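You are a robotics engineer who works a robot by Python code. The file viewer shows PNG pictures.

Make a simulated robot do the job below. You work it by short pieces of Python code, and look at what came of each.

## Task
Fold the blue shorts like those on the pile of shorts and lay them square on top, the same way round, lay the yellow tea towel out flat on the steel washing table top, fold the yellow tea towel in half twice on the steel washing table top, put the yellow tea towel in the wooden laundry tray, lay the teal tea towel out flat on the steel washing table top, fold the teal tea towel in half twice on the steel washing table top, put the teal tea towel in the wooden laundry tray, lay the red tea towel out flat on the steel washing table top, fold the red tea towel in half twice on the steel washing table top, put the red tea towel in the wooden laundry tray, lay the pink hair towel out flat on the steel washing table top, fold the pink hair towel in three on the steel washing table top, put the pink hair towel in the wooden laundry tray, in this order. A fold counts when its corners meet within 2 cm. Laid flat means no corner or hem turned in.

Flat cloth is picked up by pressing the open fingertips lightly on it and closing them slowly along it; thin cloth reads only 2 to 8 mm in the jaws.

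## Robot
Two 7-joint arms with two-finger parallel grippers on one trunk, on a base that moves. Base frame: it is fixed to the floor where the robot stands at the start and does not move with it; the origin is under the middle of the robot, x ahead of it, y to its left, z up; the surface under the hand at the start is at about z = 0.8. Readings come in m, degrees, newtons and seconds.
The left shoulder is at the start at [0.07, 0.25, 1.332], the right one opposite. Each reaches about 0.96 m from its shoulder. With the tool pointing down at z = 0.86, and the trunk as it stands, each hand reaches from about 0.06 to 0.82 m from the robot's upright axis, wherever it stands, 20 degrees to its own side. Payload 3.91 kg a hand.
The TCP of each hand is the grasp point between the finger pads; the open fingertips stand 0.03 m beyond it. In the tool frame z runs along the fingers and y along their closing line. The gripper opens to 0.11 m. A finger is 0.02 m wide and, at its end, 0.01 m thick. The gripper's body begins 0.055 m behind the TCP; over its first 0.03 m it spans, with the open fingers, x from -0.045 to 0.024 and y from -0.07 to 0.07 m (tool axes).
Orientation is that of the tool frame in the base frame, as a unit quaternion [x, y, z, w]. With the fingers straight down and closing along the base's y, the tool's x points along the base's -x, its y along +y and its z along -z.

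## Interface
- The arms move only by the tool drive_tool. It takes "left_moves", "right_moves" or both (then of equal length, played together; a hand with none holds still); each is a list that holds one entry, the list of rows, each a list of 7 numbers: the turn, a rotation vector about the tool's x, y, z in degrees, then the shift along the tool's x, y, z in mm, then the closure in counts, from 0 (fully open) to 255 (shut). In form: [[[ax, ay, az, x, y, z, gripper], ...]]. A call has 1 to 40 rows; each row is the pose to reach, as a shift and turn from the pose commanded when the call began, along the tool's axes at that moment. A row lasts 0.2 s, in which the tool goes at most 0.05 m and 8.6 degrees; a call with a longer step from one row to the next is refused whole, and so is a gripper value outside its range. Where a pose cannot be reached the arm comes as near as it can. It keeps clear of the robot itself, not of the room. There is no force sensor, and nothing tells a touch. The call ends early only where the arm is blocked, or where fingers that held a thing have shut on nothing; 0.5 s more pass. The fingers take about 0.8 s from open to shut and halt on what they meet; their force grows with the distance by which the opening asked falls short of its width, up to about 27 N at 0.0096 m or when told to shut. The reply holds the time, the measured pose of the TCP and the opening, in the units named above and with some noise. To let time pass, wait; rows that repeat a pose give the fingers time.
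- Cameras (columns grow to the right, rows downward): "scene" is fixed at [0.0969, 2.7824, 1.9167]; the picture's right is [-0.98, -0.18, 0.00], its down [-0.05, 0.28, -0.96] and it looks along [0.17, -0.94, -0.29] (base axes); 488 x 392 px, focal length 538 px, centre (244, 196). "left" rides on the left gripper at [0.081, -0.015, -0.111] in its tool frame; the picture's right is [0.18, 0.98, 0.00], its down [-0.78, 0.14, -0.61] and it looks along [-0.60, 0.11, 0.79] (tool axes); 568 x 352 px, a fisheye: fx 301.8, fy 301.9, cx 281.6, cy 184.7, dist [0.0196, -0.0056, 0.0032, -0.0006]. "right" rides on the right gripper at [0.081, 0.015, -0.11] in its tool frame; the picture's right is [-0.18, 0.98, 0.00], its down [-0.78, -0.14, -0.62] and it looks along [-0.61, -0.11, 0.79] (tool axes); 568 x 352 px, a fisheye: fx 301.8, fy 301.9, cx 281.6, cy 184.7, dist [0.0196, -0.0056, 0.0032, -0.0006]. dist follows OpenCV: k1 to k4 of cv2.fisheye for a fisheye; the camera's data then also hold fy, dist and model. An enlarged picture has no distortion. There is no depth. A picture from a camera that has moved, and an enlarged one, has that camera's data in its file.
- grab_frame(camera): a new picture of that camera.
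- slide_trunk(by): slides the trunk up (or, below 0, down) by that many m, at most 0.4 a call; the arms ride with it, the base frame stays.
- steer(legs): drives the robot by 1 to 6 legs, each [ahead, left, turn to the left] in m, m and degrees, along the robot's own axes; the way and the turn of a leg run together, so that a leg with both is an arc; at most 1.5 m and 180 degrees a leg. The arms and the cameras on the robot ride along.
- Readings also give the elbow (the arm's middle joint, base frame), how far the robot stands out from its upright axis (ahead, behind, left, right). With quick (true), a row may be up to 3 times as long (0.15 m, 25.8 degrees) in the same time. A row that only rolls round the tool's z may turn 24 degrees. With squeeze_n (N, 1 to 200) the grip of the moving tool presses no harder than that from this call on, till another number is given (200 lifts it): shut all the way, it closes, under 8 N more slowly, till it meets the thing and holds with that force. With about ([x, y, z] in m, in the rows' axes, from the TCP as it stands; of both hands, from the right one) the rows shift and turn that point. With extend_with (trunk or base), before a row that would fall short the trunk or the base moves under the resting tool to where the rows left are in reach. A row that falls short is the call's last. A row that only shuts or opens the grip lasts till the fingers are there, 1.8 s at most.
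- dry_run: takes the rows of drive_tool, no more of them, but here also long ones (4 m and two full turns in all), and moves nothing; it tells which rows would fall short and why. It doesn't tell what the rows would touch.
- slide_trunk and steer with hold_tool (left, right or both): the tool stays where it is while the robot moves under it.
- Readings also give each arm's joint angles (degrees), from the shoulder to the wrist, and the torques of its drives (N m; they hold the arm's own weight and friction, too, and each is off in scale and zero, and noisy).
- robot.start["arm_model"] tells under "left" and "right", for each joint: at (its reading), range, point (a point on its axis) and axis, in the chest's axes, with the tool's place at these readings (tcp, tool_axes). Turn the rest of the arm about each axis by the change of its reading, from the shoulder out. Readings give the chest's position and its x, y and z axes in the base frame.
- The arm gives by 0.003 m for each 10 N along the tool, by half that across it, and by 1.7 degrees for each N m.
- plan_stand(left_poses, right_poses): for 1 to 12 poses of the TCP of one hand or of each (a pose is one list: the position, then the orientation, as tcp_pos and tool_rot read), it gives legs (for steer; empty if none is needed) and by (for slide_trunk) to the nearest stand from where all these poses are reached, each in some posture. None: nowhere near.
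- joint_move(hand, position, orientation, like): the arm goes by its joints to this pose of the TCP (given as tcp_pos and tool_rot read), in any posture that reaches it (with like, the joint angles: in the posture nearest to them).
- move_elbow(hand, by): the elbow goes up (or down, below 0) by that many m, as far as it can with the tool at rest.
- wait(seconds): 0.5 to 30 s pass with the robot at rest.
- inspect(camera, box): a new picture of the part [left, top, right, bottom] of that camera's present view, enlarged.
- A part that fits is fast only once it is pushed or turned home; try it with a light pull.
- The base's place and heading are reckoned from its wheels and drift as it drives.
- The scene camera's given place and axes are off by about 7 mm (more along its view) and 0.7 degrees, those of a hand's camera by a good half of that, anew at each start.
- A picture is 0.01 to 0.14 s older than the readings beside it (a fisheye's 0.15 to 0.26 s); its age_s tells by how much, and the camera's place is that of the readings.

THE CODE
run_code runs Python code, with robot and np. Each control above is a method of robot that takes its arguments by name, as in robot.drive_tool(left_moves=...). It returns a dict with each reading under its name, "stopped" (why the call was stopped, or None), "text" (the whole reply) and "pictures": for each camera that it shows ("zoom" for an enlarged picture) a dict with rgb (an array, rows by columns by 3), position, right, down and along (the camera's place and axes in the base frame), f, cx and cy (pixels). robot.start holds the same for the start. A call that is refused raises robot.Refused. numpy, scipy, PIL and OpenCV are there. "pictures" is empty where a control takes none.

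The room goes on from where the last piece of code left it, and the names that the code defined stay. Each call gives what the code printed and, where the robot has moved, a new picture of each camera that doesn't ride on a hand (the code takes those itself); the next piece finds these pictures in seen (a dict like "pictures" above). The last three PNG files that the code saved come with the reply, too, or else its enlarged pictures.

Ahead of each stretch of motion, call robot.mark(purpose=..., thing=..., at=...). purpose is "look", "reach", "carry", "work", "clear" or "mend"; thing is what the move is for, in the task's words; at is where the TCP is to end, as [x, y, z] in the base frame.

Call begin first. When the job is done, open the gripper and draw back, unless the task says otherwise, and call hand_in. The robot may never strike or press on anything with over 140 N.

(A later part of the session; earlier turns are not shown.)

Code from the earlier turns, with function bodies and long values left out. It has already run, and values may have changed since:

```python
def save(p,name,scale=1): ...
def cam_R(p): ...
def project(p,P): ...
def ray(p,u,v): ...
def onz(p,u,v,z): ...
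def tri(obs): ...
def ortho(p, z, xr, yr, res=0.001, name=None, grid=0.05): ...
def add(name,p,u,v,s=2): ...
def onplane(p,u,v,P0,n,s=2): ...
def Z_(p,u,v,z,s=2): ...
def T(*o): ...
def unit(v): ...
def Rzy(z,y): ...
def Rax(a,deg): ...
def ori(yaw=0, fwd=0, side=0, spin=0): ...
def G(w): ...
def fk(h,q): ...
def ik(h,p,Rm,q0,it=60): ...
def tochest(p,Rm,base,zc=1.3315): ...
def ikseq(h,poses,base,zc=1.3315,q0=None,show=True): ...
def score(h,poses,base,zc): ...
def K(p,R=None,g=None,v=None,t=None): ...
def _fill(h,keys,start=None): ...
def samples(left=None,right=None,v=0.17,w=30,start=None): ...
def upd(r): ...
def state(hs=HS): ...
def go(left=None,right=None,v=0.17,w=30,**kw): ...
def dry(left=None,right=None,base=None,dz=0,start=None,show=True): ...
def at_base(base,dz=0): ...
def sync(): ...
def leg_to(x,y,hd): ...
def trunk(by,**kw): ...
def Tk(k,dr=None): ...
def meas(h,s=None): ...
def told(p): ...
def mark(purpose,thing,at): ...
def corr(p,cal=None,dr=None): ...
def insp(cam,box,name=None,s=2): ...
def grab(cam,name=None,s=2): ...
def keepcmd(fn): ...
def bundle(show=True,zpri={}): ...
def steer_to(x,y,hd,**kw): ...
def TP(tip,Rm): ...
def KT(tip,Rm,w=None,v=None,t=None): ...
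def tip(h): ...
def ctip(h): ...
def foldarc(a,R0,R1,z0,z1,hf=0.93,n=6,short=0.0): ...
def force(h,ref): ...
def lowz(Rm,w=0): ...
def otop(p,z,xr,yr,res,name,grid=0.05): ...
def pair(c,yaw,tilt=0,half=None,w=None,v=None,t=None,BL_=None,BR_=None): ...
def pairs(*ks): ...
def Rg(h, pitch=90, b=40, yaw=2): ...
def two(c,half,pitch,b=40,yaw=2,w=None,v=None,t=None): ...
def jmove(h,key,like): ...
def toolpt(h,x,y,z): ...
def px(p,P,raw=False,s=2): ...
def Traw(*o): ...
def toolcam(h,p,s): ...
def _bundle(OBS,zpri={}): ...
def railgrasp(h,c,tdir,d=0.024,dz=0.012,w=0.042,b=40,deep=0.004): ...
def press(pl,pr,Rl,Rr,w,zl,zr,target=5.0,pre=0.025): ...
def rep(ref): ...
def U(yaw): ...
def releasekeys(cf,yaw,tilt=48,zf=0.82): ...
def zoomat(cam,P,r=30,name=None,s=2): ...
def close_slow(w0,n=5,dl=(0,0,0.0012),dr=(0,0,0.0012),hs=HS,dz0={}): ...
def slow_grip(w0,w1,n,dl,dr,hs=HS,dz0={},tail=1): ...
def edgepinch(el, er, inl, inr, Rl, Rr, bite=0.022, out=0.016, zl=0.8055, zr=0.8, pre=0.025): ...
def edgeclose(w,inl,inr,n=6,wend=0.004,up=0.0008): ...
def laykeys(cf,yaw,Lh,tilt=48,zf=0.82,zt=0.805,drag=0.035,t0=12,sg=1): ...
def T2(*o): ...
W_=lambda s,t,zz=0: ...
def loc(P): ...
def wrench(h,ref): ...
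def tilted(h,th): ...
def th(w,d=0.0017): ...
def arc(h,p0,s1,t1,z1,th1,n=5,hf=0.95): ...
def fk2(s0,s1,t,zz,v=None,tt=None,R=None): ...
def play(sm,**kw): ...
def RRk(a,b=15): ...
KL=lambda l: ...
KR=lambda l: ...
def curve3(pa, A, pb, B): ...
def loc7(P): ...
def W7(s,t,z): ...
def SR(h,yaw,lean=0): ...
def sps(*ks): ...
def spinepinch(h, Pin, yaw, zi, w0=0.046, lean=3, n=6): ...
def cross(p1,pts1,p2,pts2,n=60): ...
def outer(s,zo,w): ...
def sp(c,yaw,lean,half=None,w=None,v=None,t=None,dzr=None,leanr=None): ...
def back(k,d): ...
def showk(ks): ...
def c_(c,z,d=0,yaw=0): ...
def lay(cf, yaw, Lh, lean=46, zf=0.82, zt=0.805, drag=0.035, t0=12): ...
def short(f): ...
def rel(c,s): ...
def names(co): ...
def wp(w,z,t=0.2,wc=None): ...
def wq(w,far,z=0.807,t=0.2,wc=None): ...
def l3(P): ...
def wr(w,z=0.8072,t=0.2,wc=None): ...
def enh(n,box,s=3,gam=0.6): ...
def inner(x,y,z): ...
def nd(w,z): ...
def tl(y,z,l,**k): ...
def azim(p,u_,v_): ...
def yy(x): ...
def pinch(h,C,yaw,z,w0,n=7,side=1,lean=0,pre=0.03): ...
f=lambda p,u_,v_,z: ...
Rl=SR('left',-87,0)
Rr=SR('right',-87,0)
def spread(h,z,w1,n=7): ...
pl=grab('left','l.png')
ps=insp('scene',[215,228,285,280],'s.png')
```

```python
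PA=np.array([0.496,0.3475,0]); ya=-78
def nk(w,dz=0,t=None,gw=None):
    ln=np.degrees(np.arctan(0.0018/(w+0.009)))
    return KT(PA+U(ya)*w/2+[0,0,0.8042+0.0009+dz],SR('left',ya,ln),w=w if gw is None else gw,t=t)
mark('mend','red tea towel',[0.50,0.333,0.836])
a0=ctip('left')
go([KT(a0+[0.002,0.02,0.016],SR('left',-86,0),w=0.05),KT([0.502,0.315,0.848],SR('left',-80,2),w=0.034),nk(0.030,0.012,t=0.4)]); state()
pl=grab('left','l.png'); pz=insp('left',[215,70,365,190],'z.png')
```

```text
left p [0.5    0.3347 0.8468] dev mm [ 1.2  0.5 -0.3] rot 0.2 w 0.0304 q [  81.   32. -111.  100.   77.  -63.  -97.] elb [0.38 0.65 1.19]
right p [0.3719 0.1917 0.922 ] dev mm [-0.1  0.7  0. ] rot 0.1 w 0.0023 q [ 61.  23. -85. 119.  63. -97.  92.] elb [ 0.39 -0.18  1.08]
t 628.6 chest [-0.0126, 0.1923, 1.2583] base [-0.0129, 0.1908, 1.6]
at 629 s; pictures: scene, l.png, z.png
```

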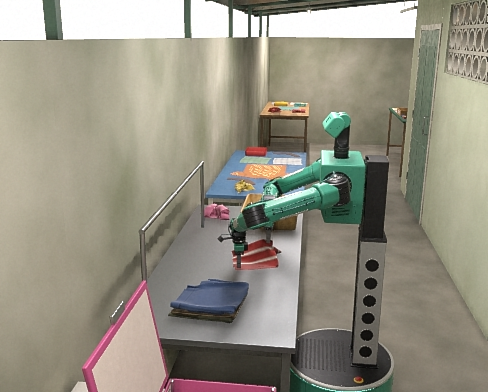

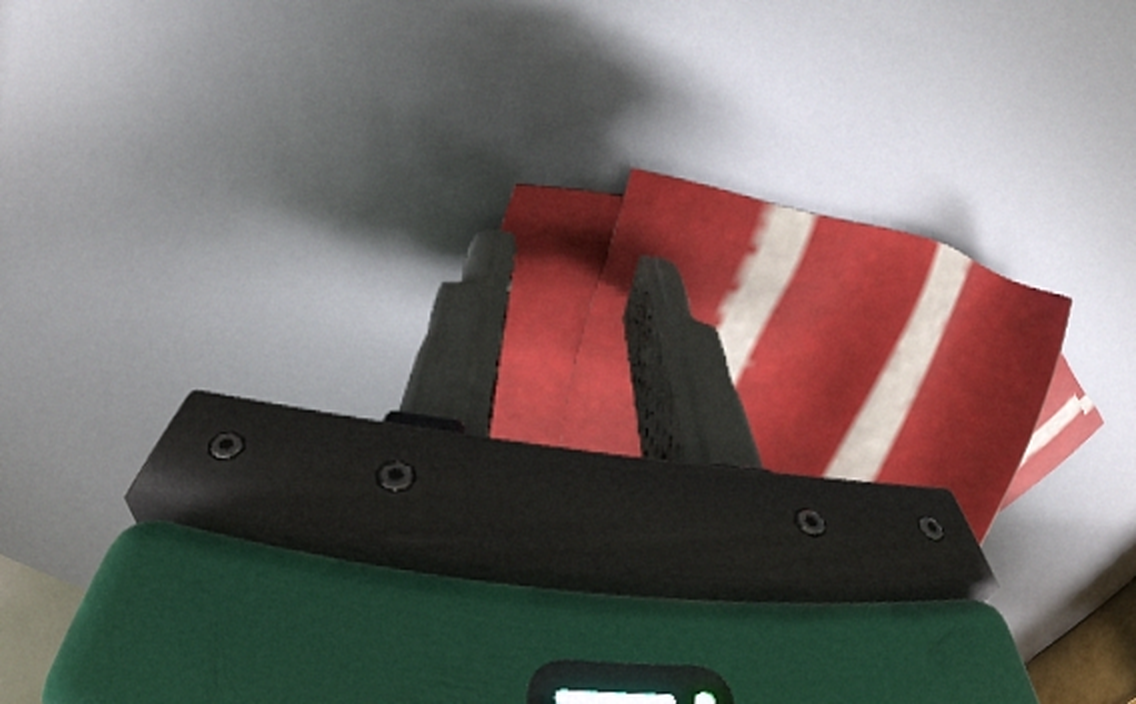

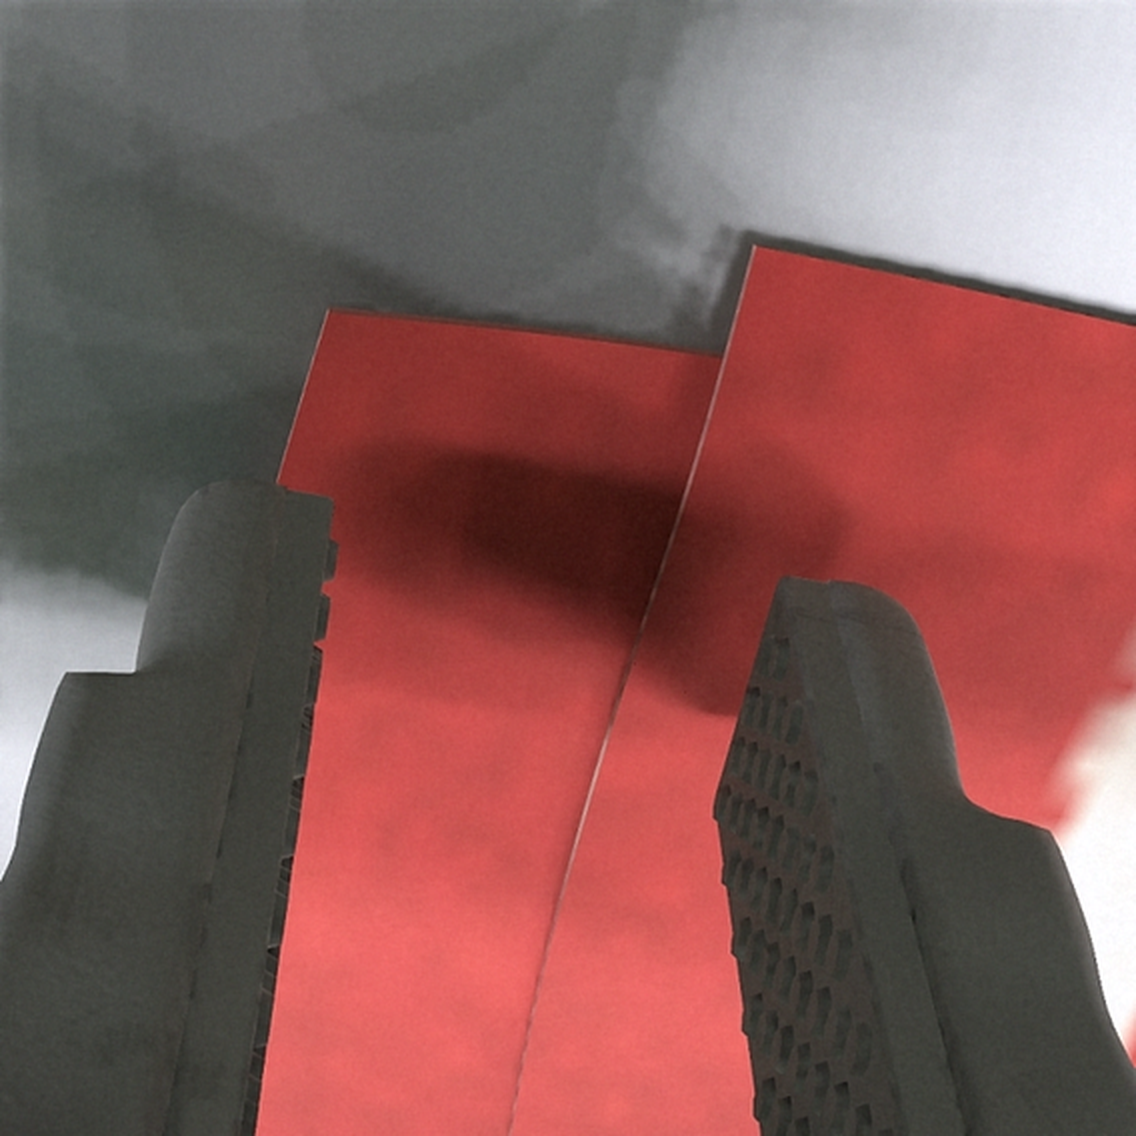

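```python
PA=PA+U(ya)*0.0012
go([nk(0.030,0.005,t=0.2),nk(0.030,0,t=0.4)]+[nk(w,0,t=0.2) for w in (0.0245,0.019,0.0135,0.008)]); state()
pl=grab('left','l.png'); pz=insp('left',[215,70,365,190],'z.png')
```

```text
left p [0.4983 0.345  0.8374] dev mm [ 1.9 -0.5  2.5] rot 0.1 w 0.0082 q [  79.   35. -111.  101.   75.  -59.  -99.] elb [0.37 0.67 1.19]
right p [0.3716 0.1915 0.9221] dev mm [-0.4  0.5  0.1] rot 0.1 w 0.0023 q [ 61.  23. -85. 119.  63. -97.  92.] elb [ 0.39 -0.18  1.08]
t 630.4 chest [-0.0134, 0.1921, 1.2582] base [-0.0129, 0.1907, 1.6]
at 631 s; pictures: scene, l.png, z.png
```

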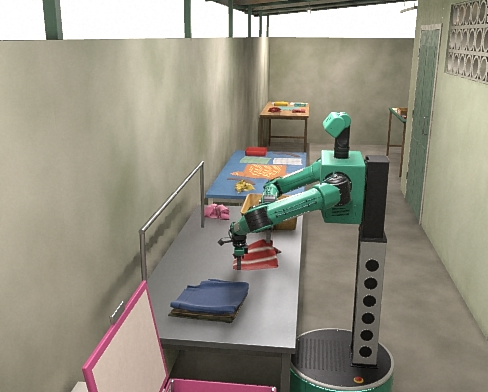

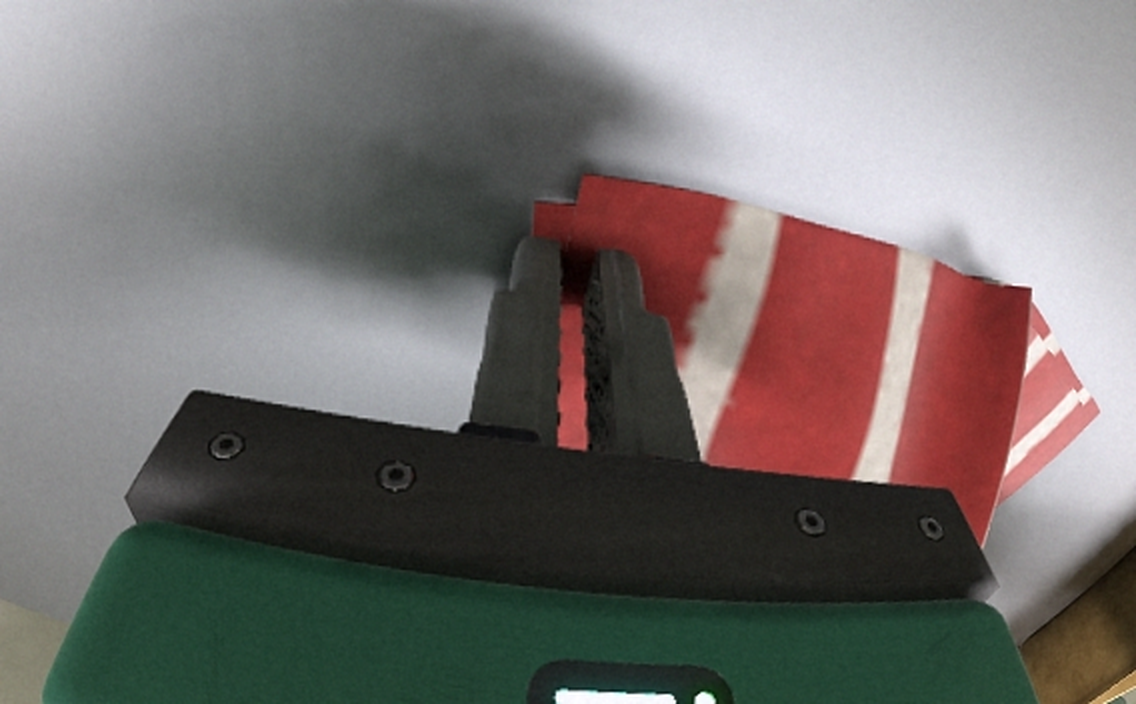

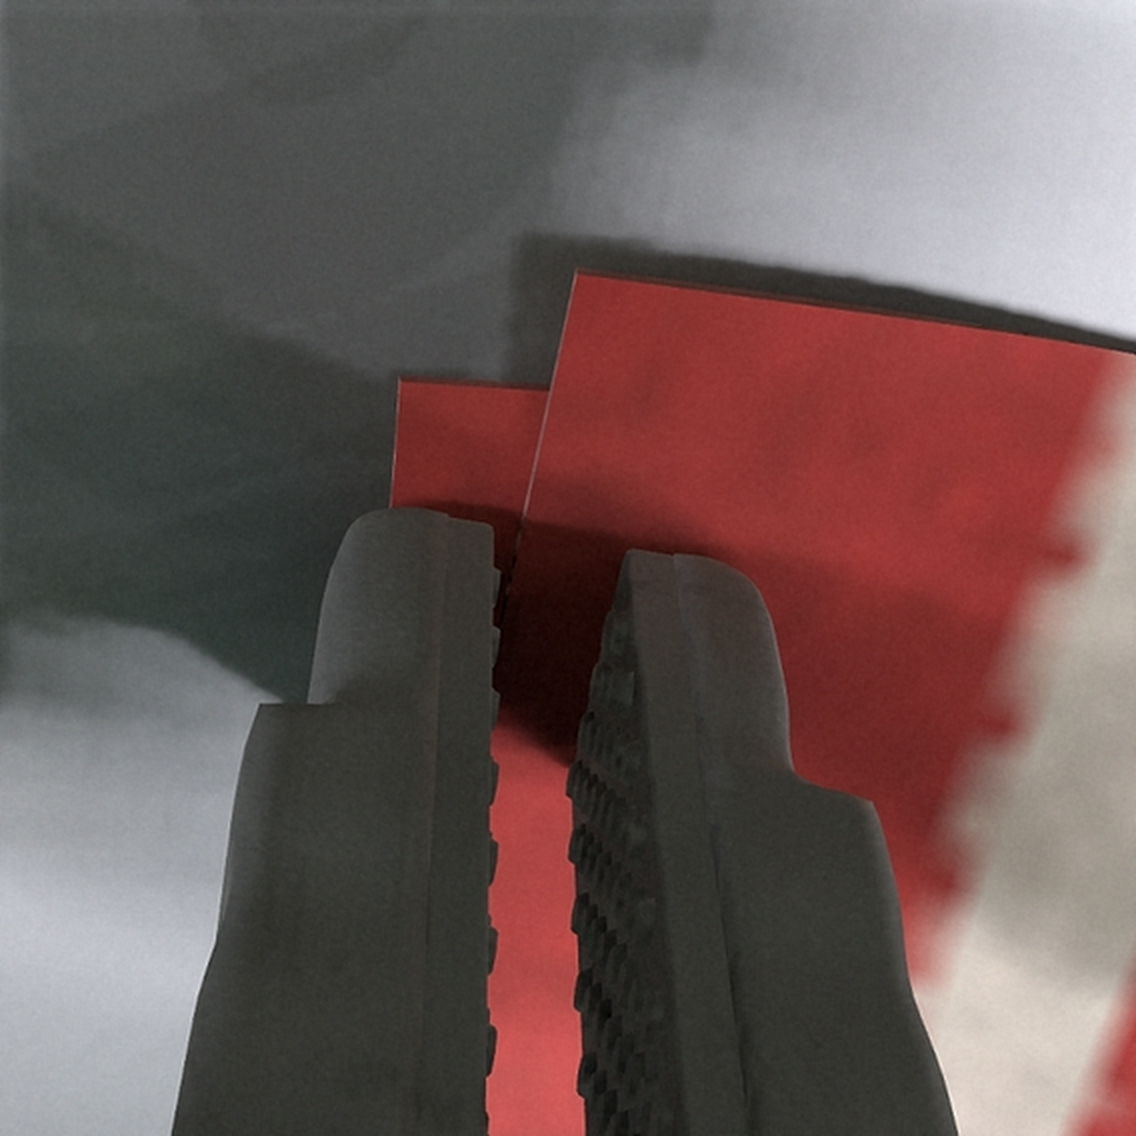

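```python
mark('reach','red tea towel',[0.51,0.203,0.836])
go([nk(0.008,0.012,t=0.4),KT([0.503,0.32,0.85],SR('left',-80,3),w=0.025),KT([0.511,0.245,0.866],SR('left',-85,0),w=0.05),KT([0.513,0.204,0.858],Rl,w=0.056)],v=0.13); state()
pl=grab('left','l.png'); pr=grab('right','r.png')
otop(pl,0.8085,(0.3,0.62),(0.0,0.40),0.0004,'o.png',0.02)
```

```text
left p [0.5148 0.2052 0.8879] dev mm [ 1.8  1.2 -0.1] rot 0.4 w 0.0562 q [  83.   14. -108.   92.   81.  -71.  -99.] elb [0.43 0.54 1.2 ]
right p [0.3719 0.1911 0.922 ] dev mm [-0.1  0.1  0. ] rot 0.1 w 0.0023 q [ 61.  23. -85. 119.  63. -97.  92.] elb [ 0.39 -0.18  1.08]
t 633.5 chest [-0.0122, 0.1916, 1.2587] base [-0.0129, 0.1907, 1.6]
at 634 s; pictures: scene, l.png, r.png, o.png
```

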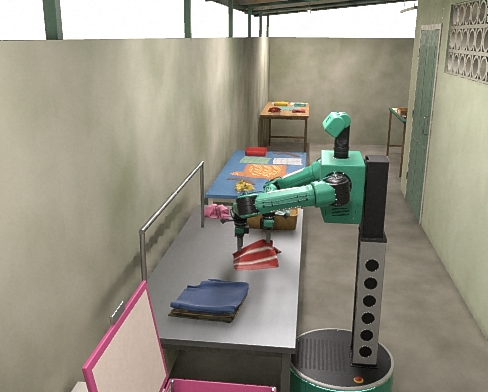

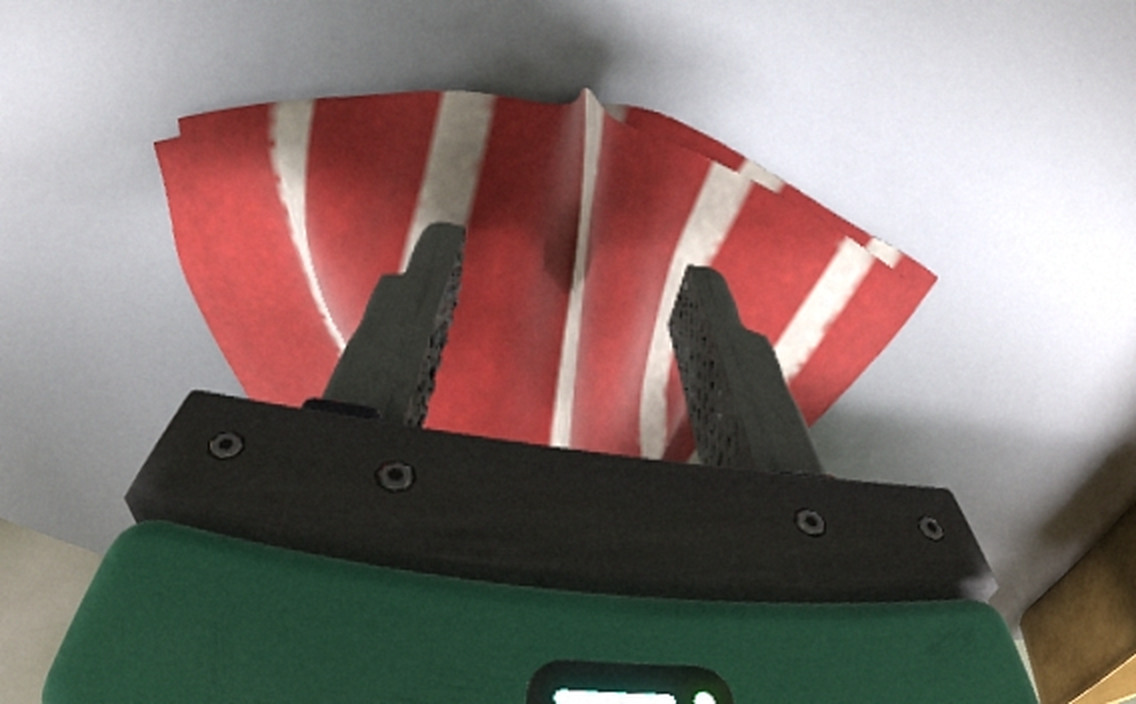

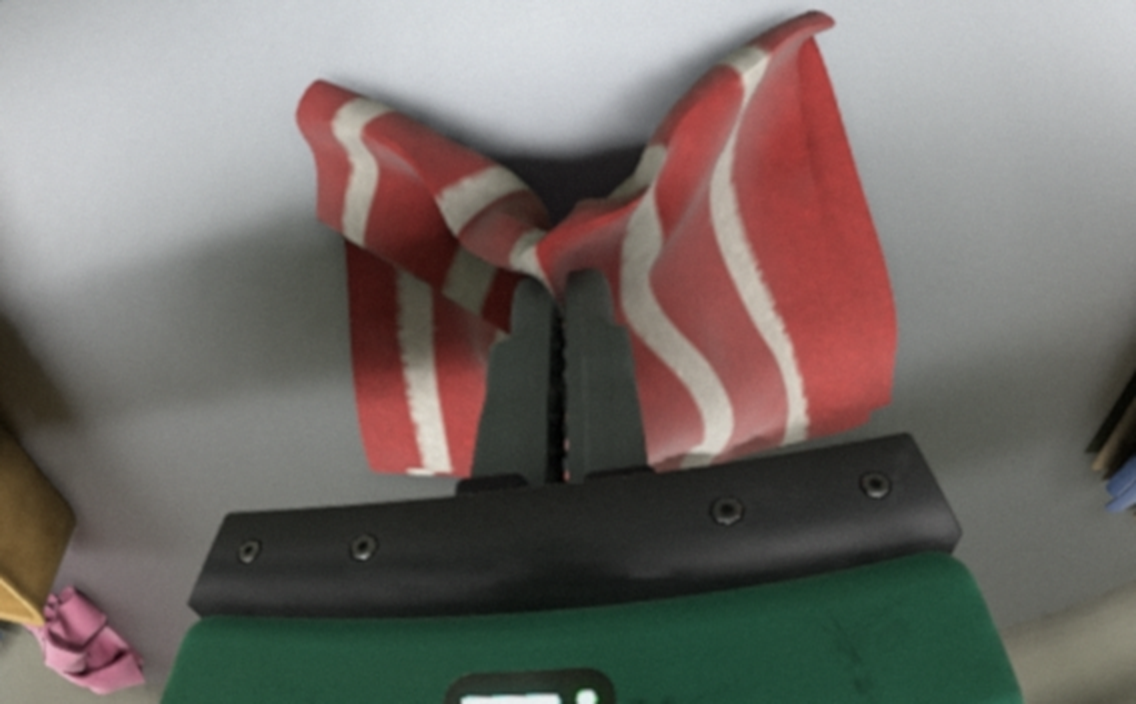

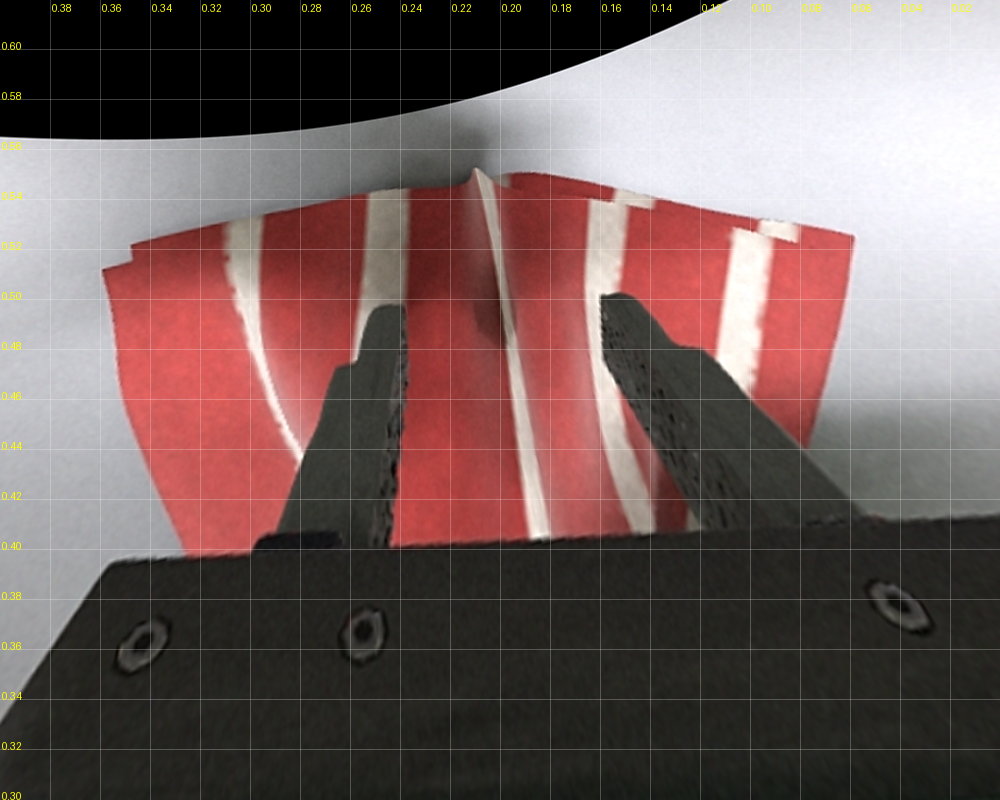

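```python
pz=insp('left',[230,25,400,125],'z.png'); ps=insp('scene',[222,235,262,275],'s.png')
print(T((pl,587,89),(ps,262,450)))
```

```text
(array([0.5651, 0.213 , 0.805 ]), [0.0132, 0.0132])
at 634 s; pictures: z.png, s.png
```

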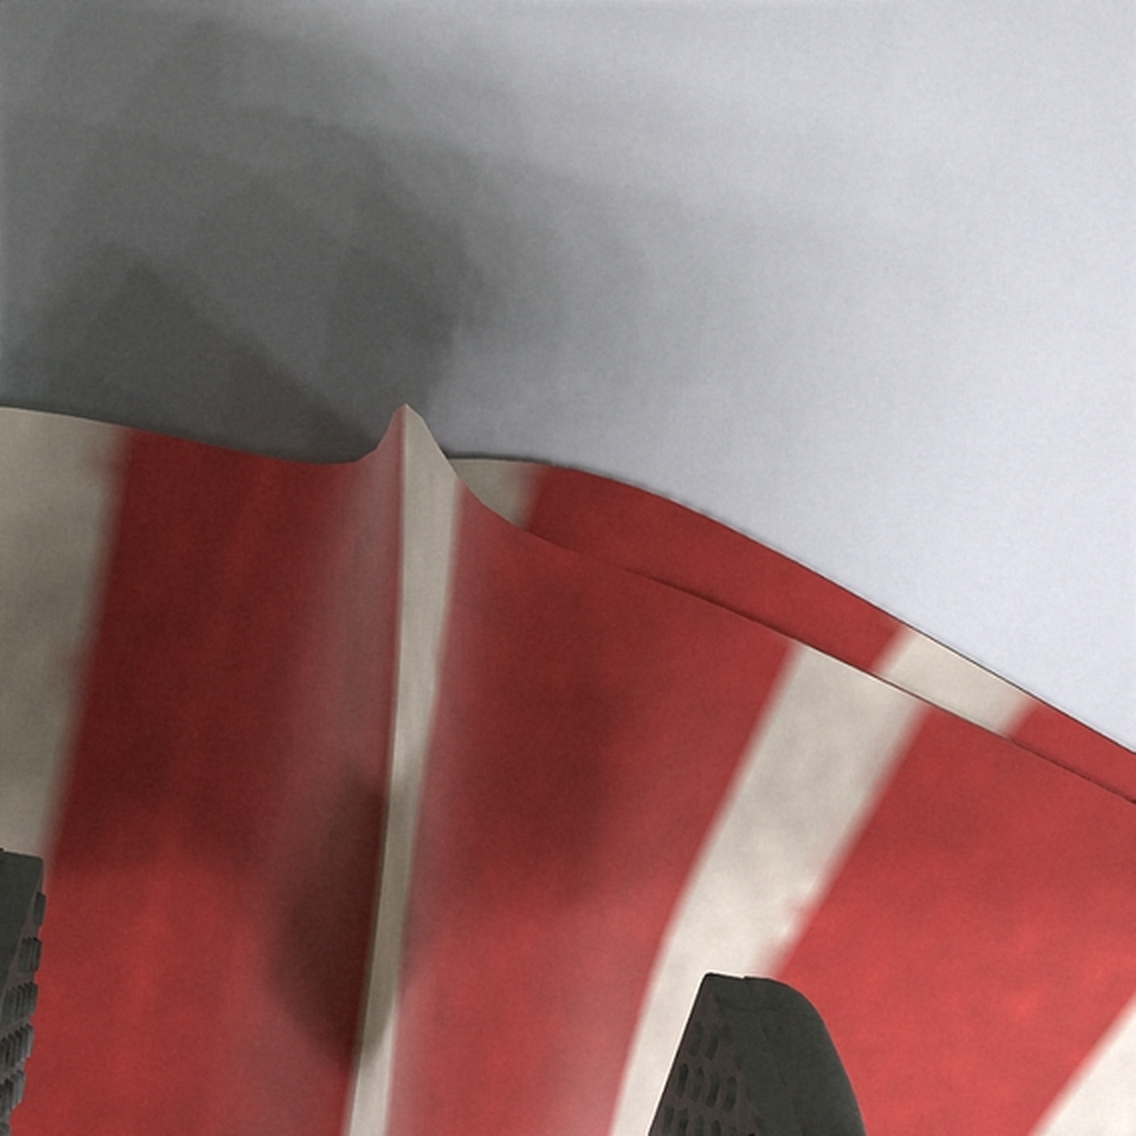

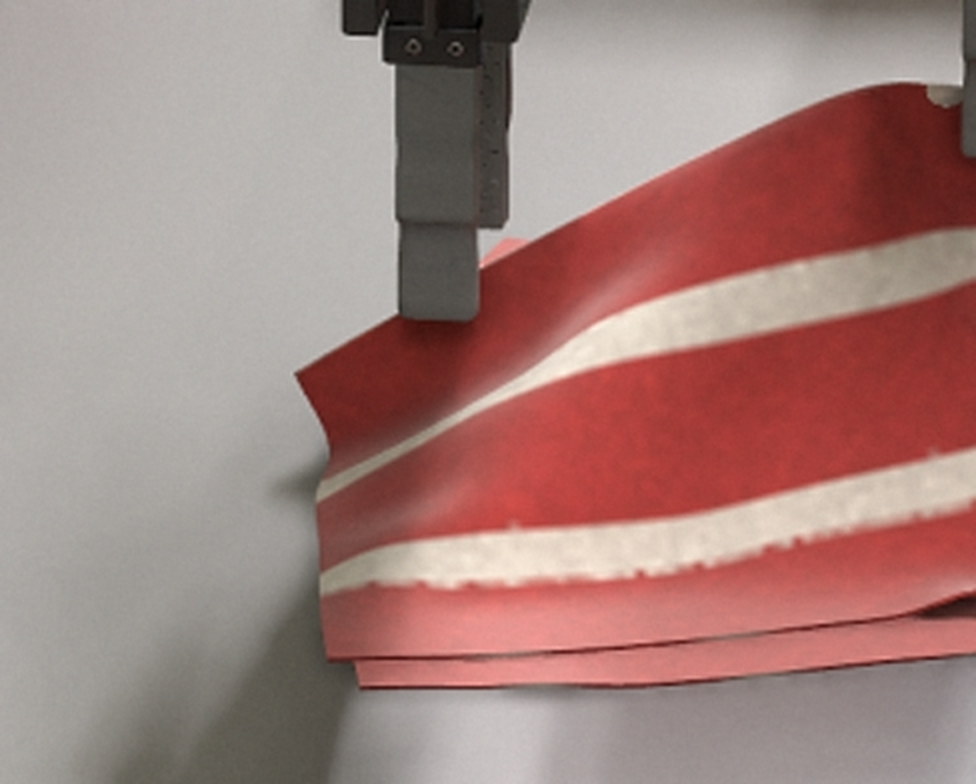

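```python
Rl2=SR('left',-85,0); PLp=np.array([0.511,0.2048,0.8054])
go([KT(PLp+[0,0,0.025],Rl2,w=0.045,t=0.4),KT(PLp+[0,0,0.007],Rl2,w=0.045,t=0.4),KT(PLp,Rl2,w=0.045,t=0.4)]); state()
pl=grab('left','l.png'); ps=insp('scene',[222,235,262,275],'s.png')
otop(pl,0.8085,(0.4,0.62),(0.0,0.40),0.0004,'o.png',0.02)
```

```text
left p [0.5125 0.2053 0.8379] dev mm [1.5 0.5 2.5] rot 0.2 w 0.0449 q [  79.   13. -110.   88.   79.  -68.  -98.] elb [0.43 0.53 1.18]
right p [0.3717 0.1912 0.922 ] dev mm [-0.3  0.2  0. ] rot 0.1 w 0.0023 q [ 61.  23. -85. 119.  63. -97.  92.] elb [ 0.39 -0.18  1.08]
t 635.0 chest [-0.0128, 0.1914, 1.2588] base [-0.0129, 0.1908, 1.6]
at 635 s; pictures: scene, l.png, s.png, o.png
```

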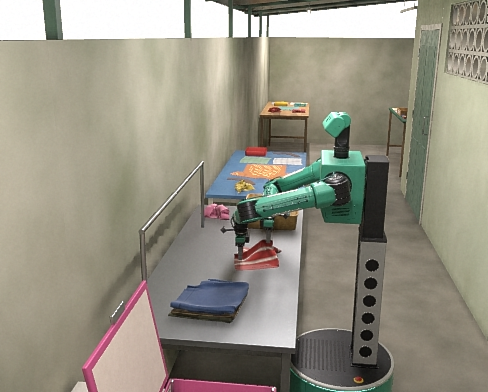

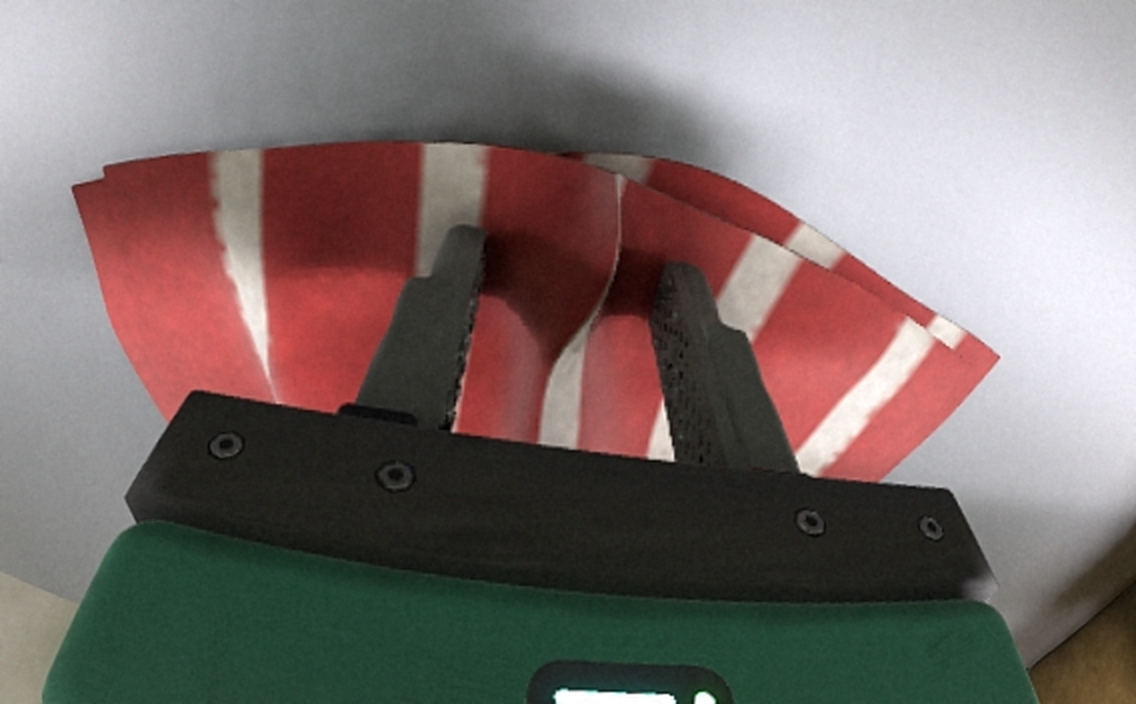

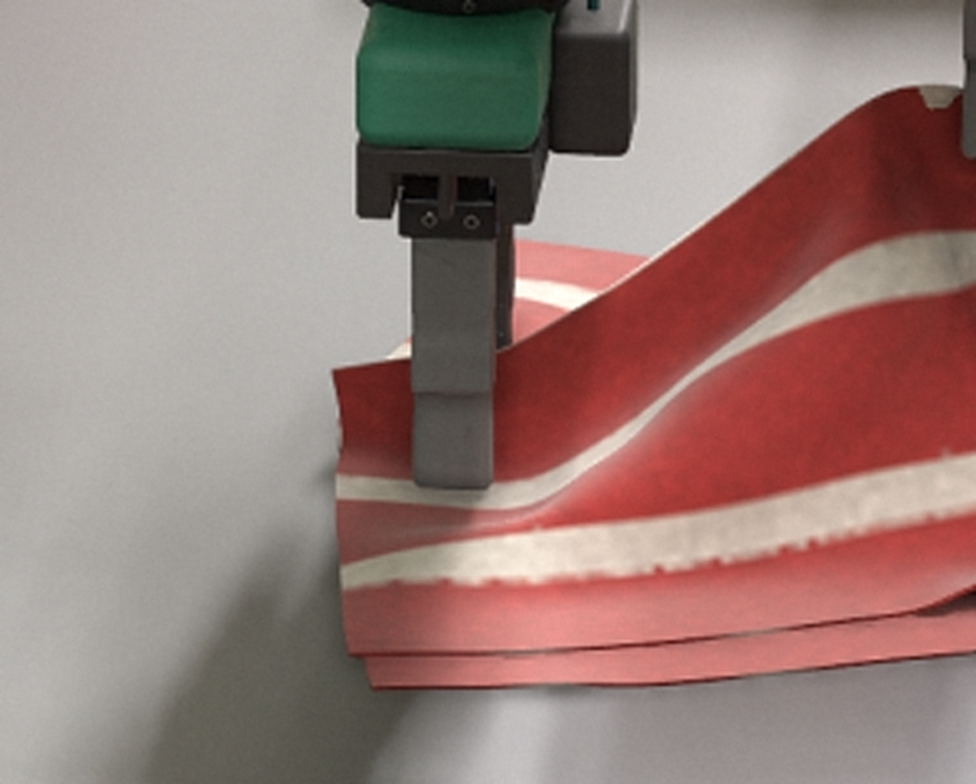

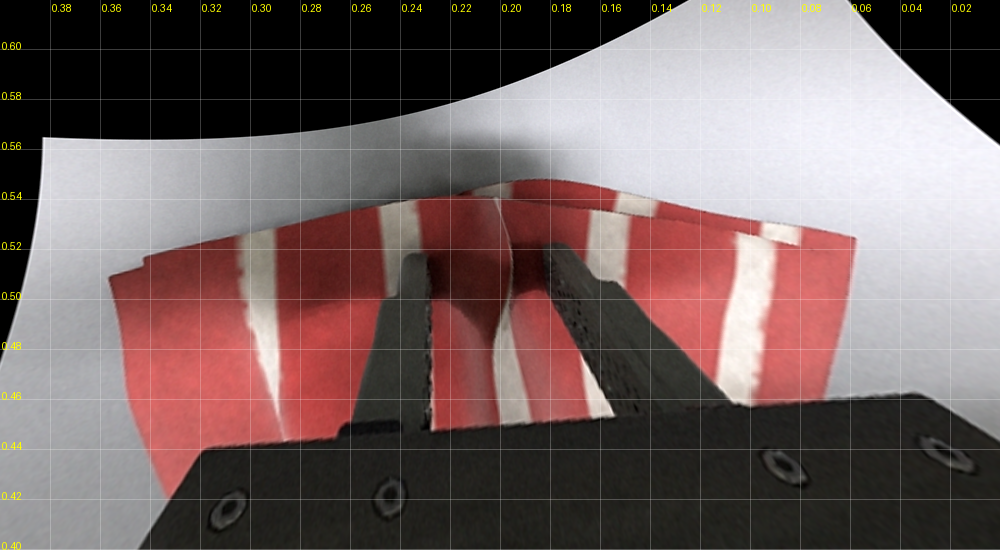

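```python
aR=ctip('right'); ws=list(np.linspace(0.045,0.008,7)[1:])+[0,0]
Lk=[KT(PLp+[0,0,-0.0003],Rl2,w=w,t=0.2) for w in ws]
Rk=[KT(aR+np.array([-0.0012,0,-0.004])*(i+1),Rr,t=0.2) for i in range(8)]
go(Lk,Rk); state()
pl=grab('left','l.png'); pz=insp('left',[230,45,400,165],'z.png')
otop(pl,0.8085,(0.4,0.62),(0.0,0.40),0.0004,'o.png',0.02)
```

```text
left p [0.5133 0.205  0.838 ] dev mm [2.3 0.2 2.9] rot 0.3 w 0.0035 q [  79.   13. -110.   88.   79.  -68.  -98.] elb [0.43 0.53 1.18]
right p [0.362  0.1911 0.8898] dev mm [-0.4  0.1 -0.2] rot 0.2 w 0.0023 q [ 59.  23. -88. 118.  60. -94.  92.] elb [ 0.39 -0.18  1.06]
t 637.1 chest [-0.0132, 0.1913, 1.2583] base [-0.0129, 0.1908, 1.6]
at 637 s; pictures: scene, l.png, z.png, o.png
```

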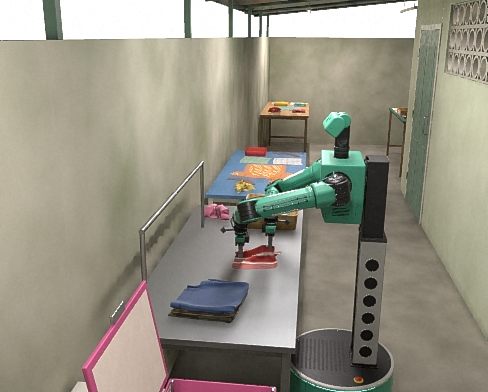

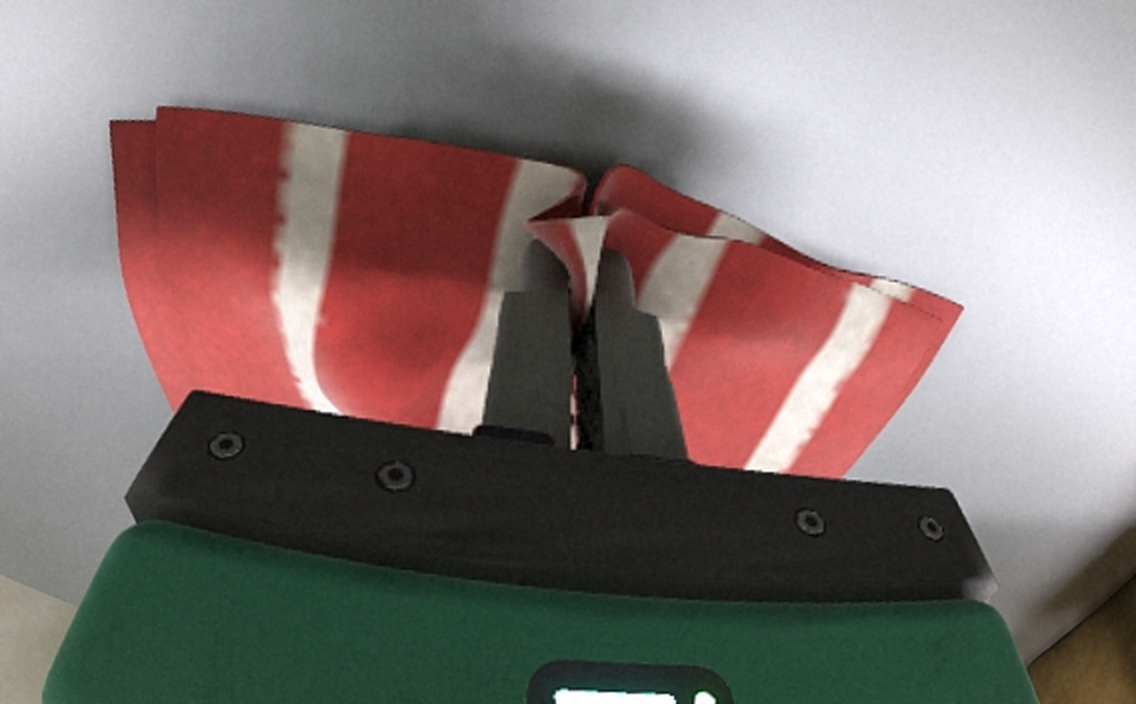

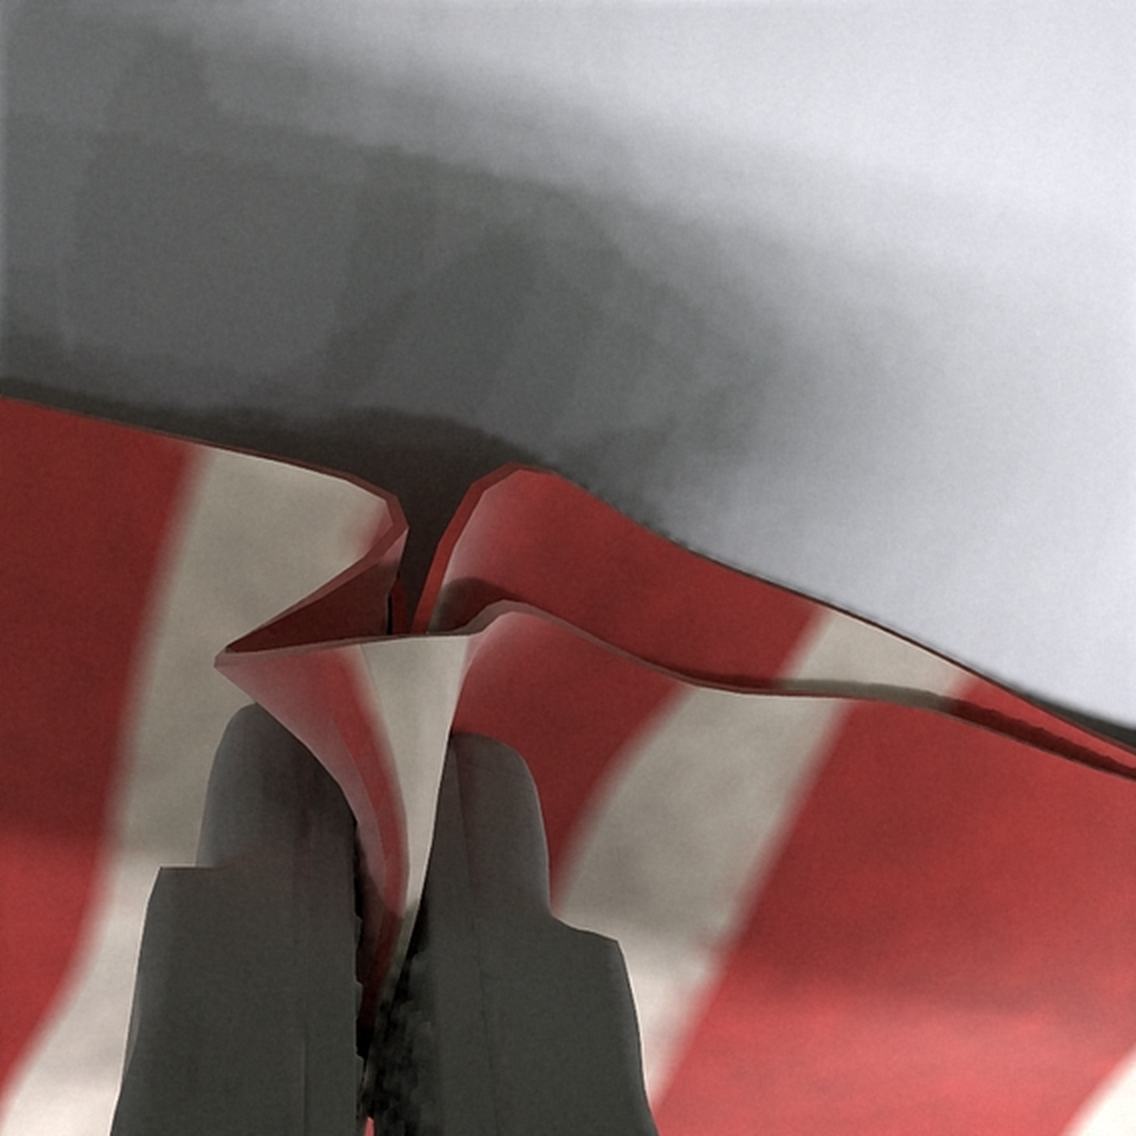

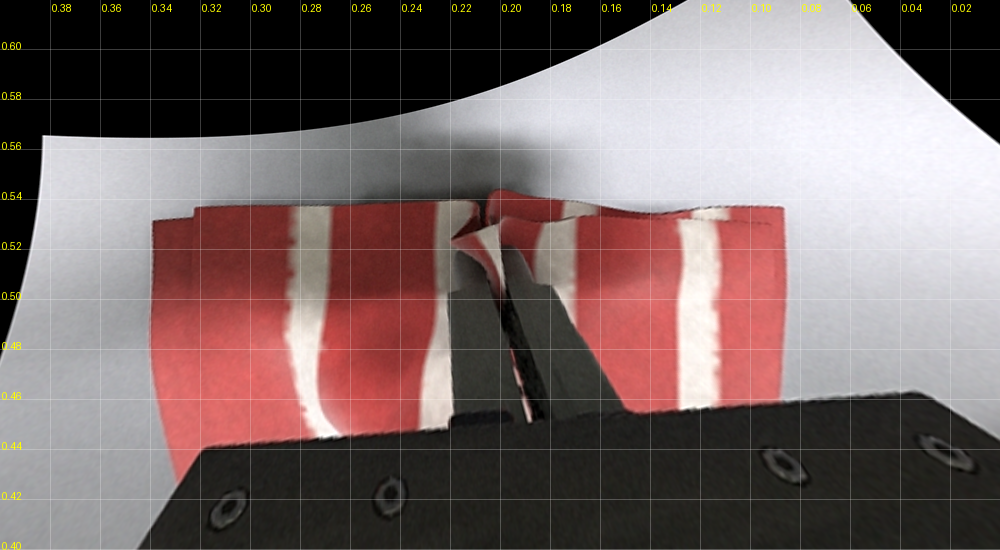

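```python
mark('mend','red tea towel',[0.515,0.326,0.836])
PA=np.array([0.513,0.3335,0]); ya=-88
go([KT(PLp+[0,0,0.006],Rl2,w=0.008,t=0.4),KT(PLp+[0,0,0.02],Rl2,w=0.02,t=0.4),KT(PLp+[0,0.002,0.056],Rl2,w=0.022),KT([0.513,0.26,0.866],SR('left',-87,2),w=0.021),KT([0.513,0.315,0.845],SR('left',-88,3),w=0.02),nk(0.019,0.012,t=0.4)],v=0.12); state()
pl=grab('left','l.png'); pz=insp('left',[215,70,365,190],'z.png')
```

```text
left p [0.5147 0.3266 0.8467] dev mm [ 1.4  0.7 -0.3] rot 0.2 w 0.0183 q [  80.   31. -110.   98.   79.  -63. -109.] elb [0.39 0.64 1.19]
right p [0.3621 0.1919 0.8899] dev mm [-0.3  0.9 -0.1] rot 0.1 w 0.0023 q [ 59.  23. -88. 118.  60. -94.  92.] elb [ 0.39 -0.18  1.06]
t 640.7 chest [-0.0124, 0.1922, 1.2582] base [-0.0129, 0.1908, 1.6]
at 641 s; pictures: scene, l.png, z.png
```

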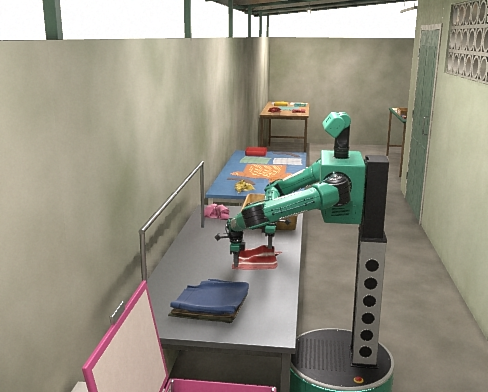

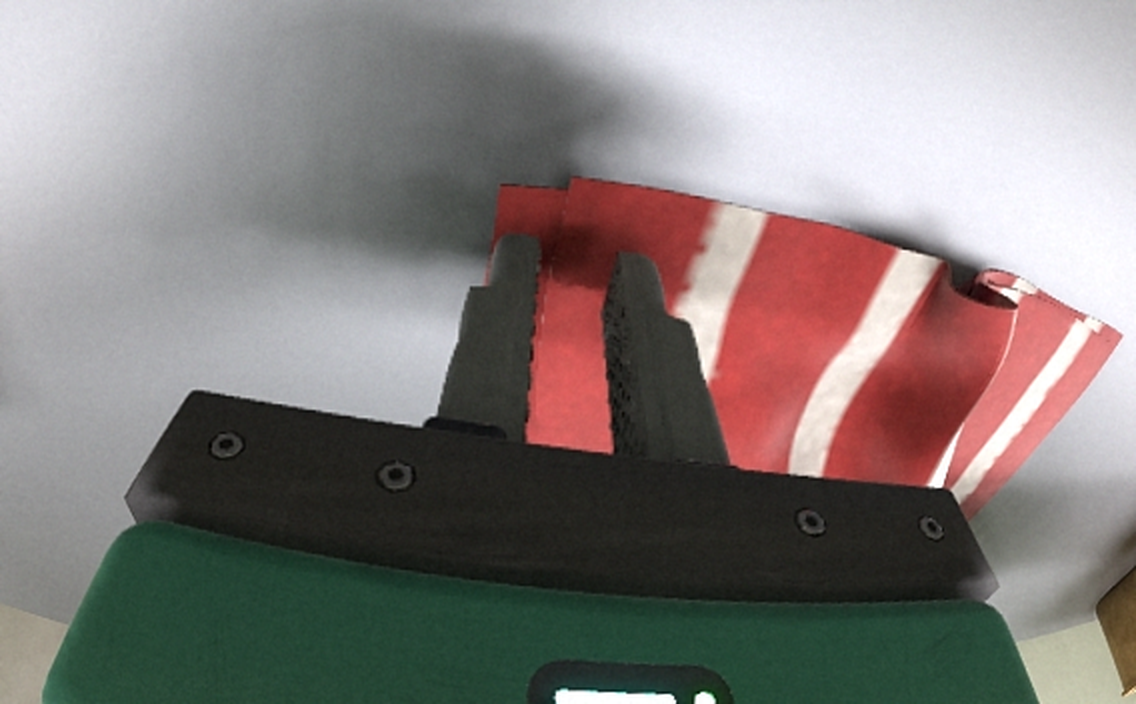

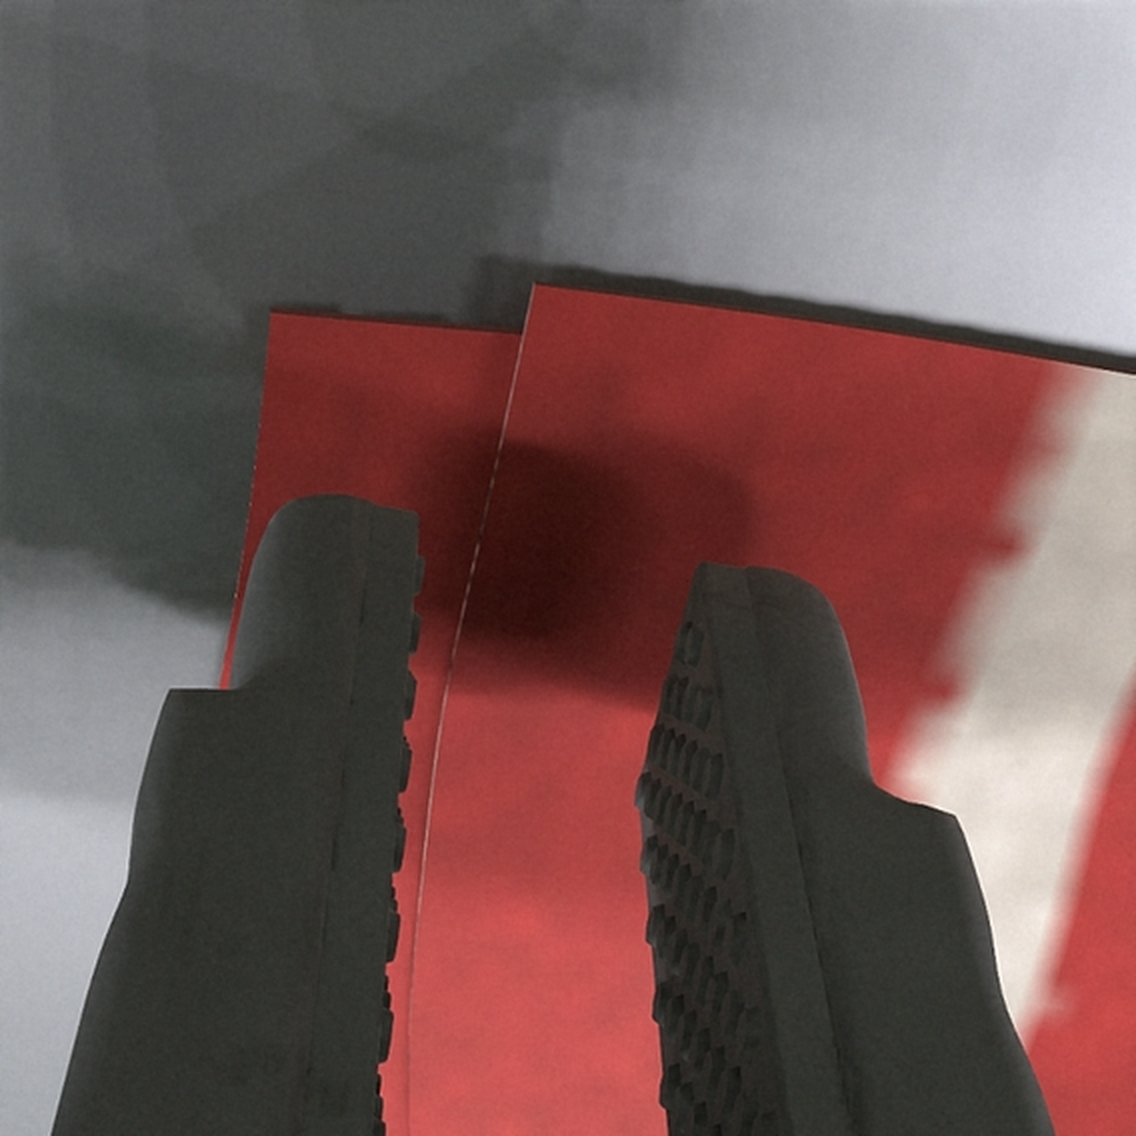

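```python
PA=PA-U(ya)*0.0078
go([nk(0.019,0.006,t=0.4),nk(0.019,0,t=0.4)]+[nk(w,0,t=0.2) for w in (0.013,0.007)]); state()
pl=grab('left','l.png'); pz=insp('left',[215,70,365,190],'z.png')
```

```text
left p [0.5146 0.341  0.8375] dev mm [ 1.8 -0.1  2.6] rot 0.3 w 0.0062 q [  79.   34. -110.   98.   79.  -60. -112.] elb [0.38 0.66 1.18]
right p [0.3618 0.1916 0.8898] dev mm [-0.6  0.6 -0.2] rot 0.1 w 0.0023 q [ 59.  23. -88. 118.  60. -94.  92.] elb [ 0.39 -0.18  1.06]
t 642.5 chest [-0.013, 0.1921, 1.2584] base [-0.0129, 0.1907, 1.6]
at 643 s; pictures: scene, l.png, z.png
```

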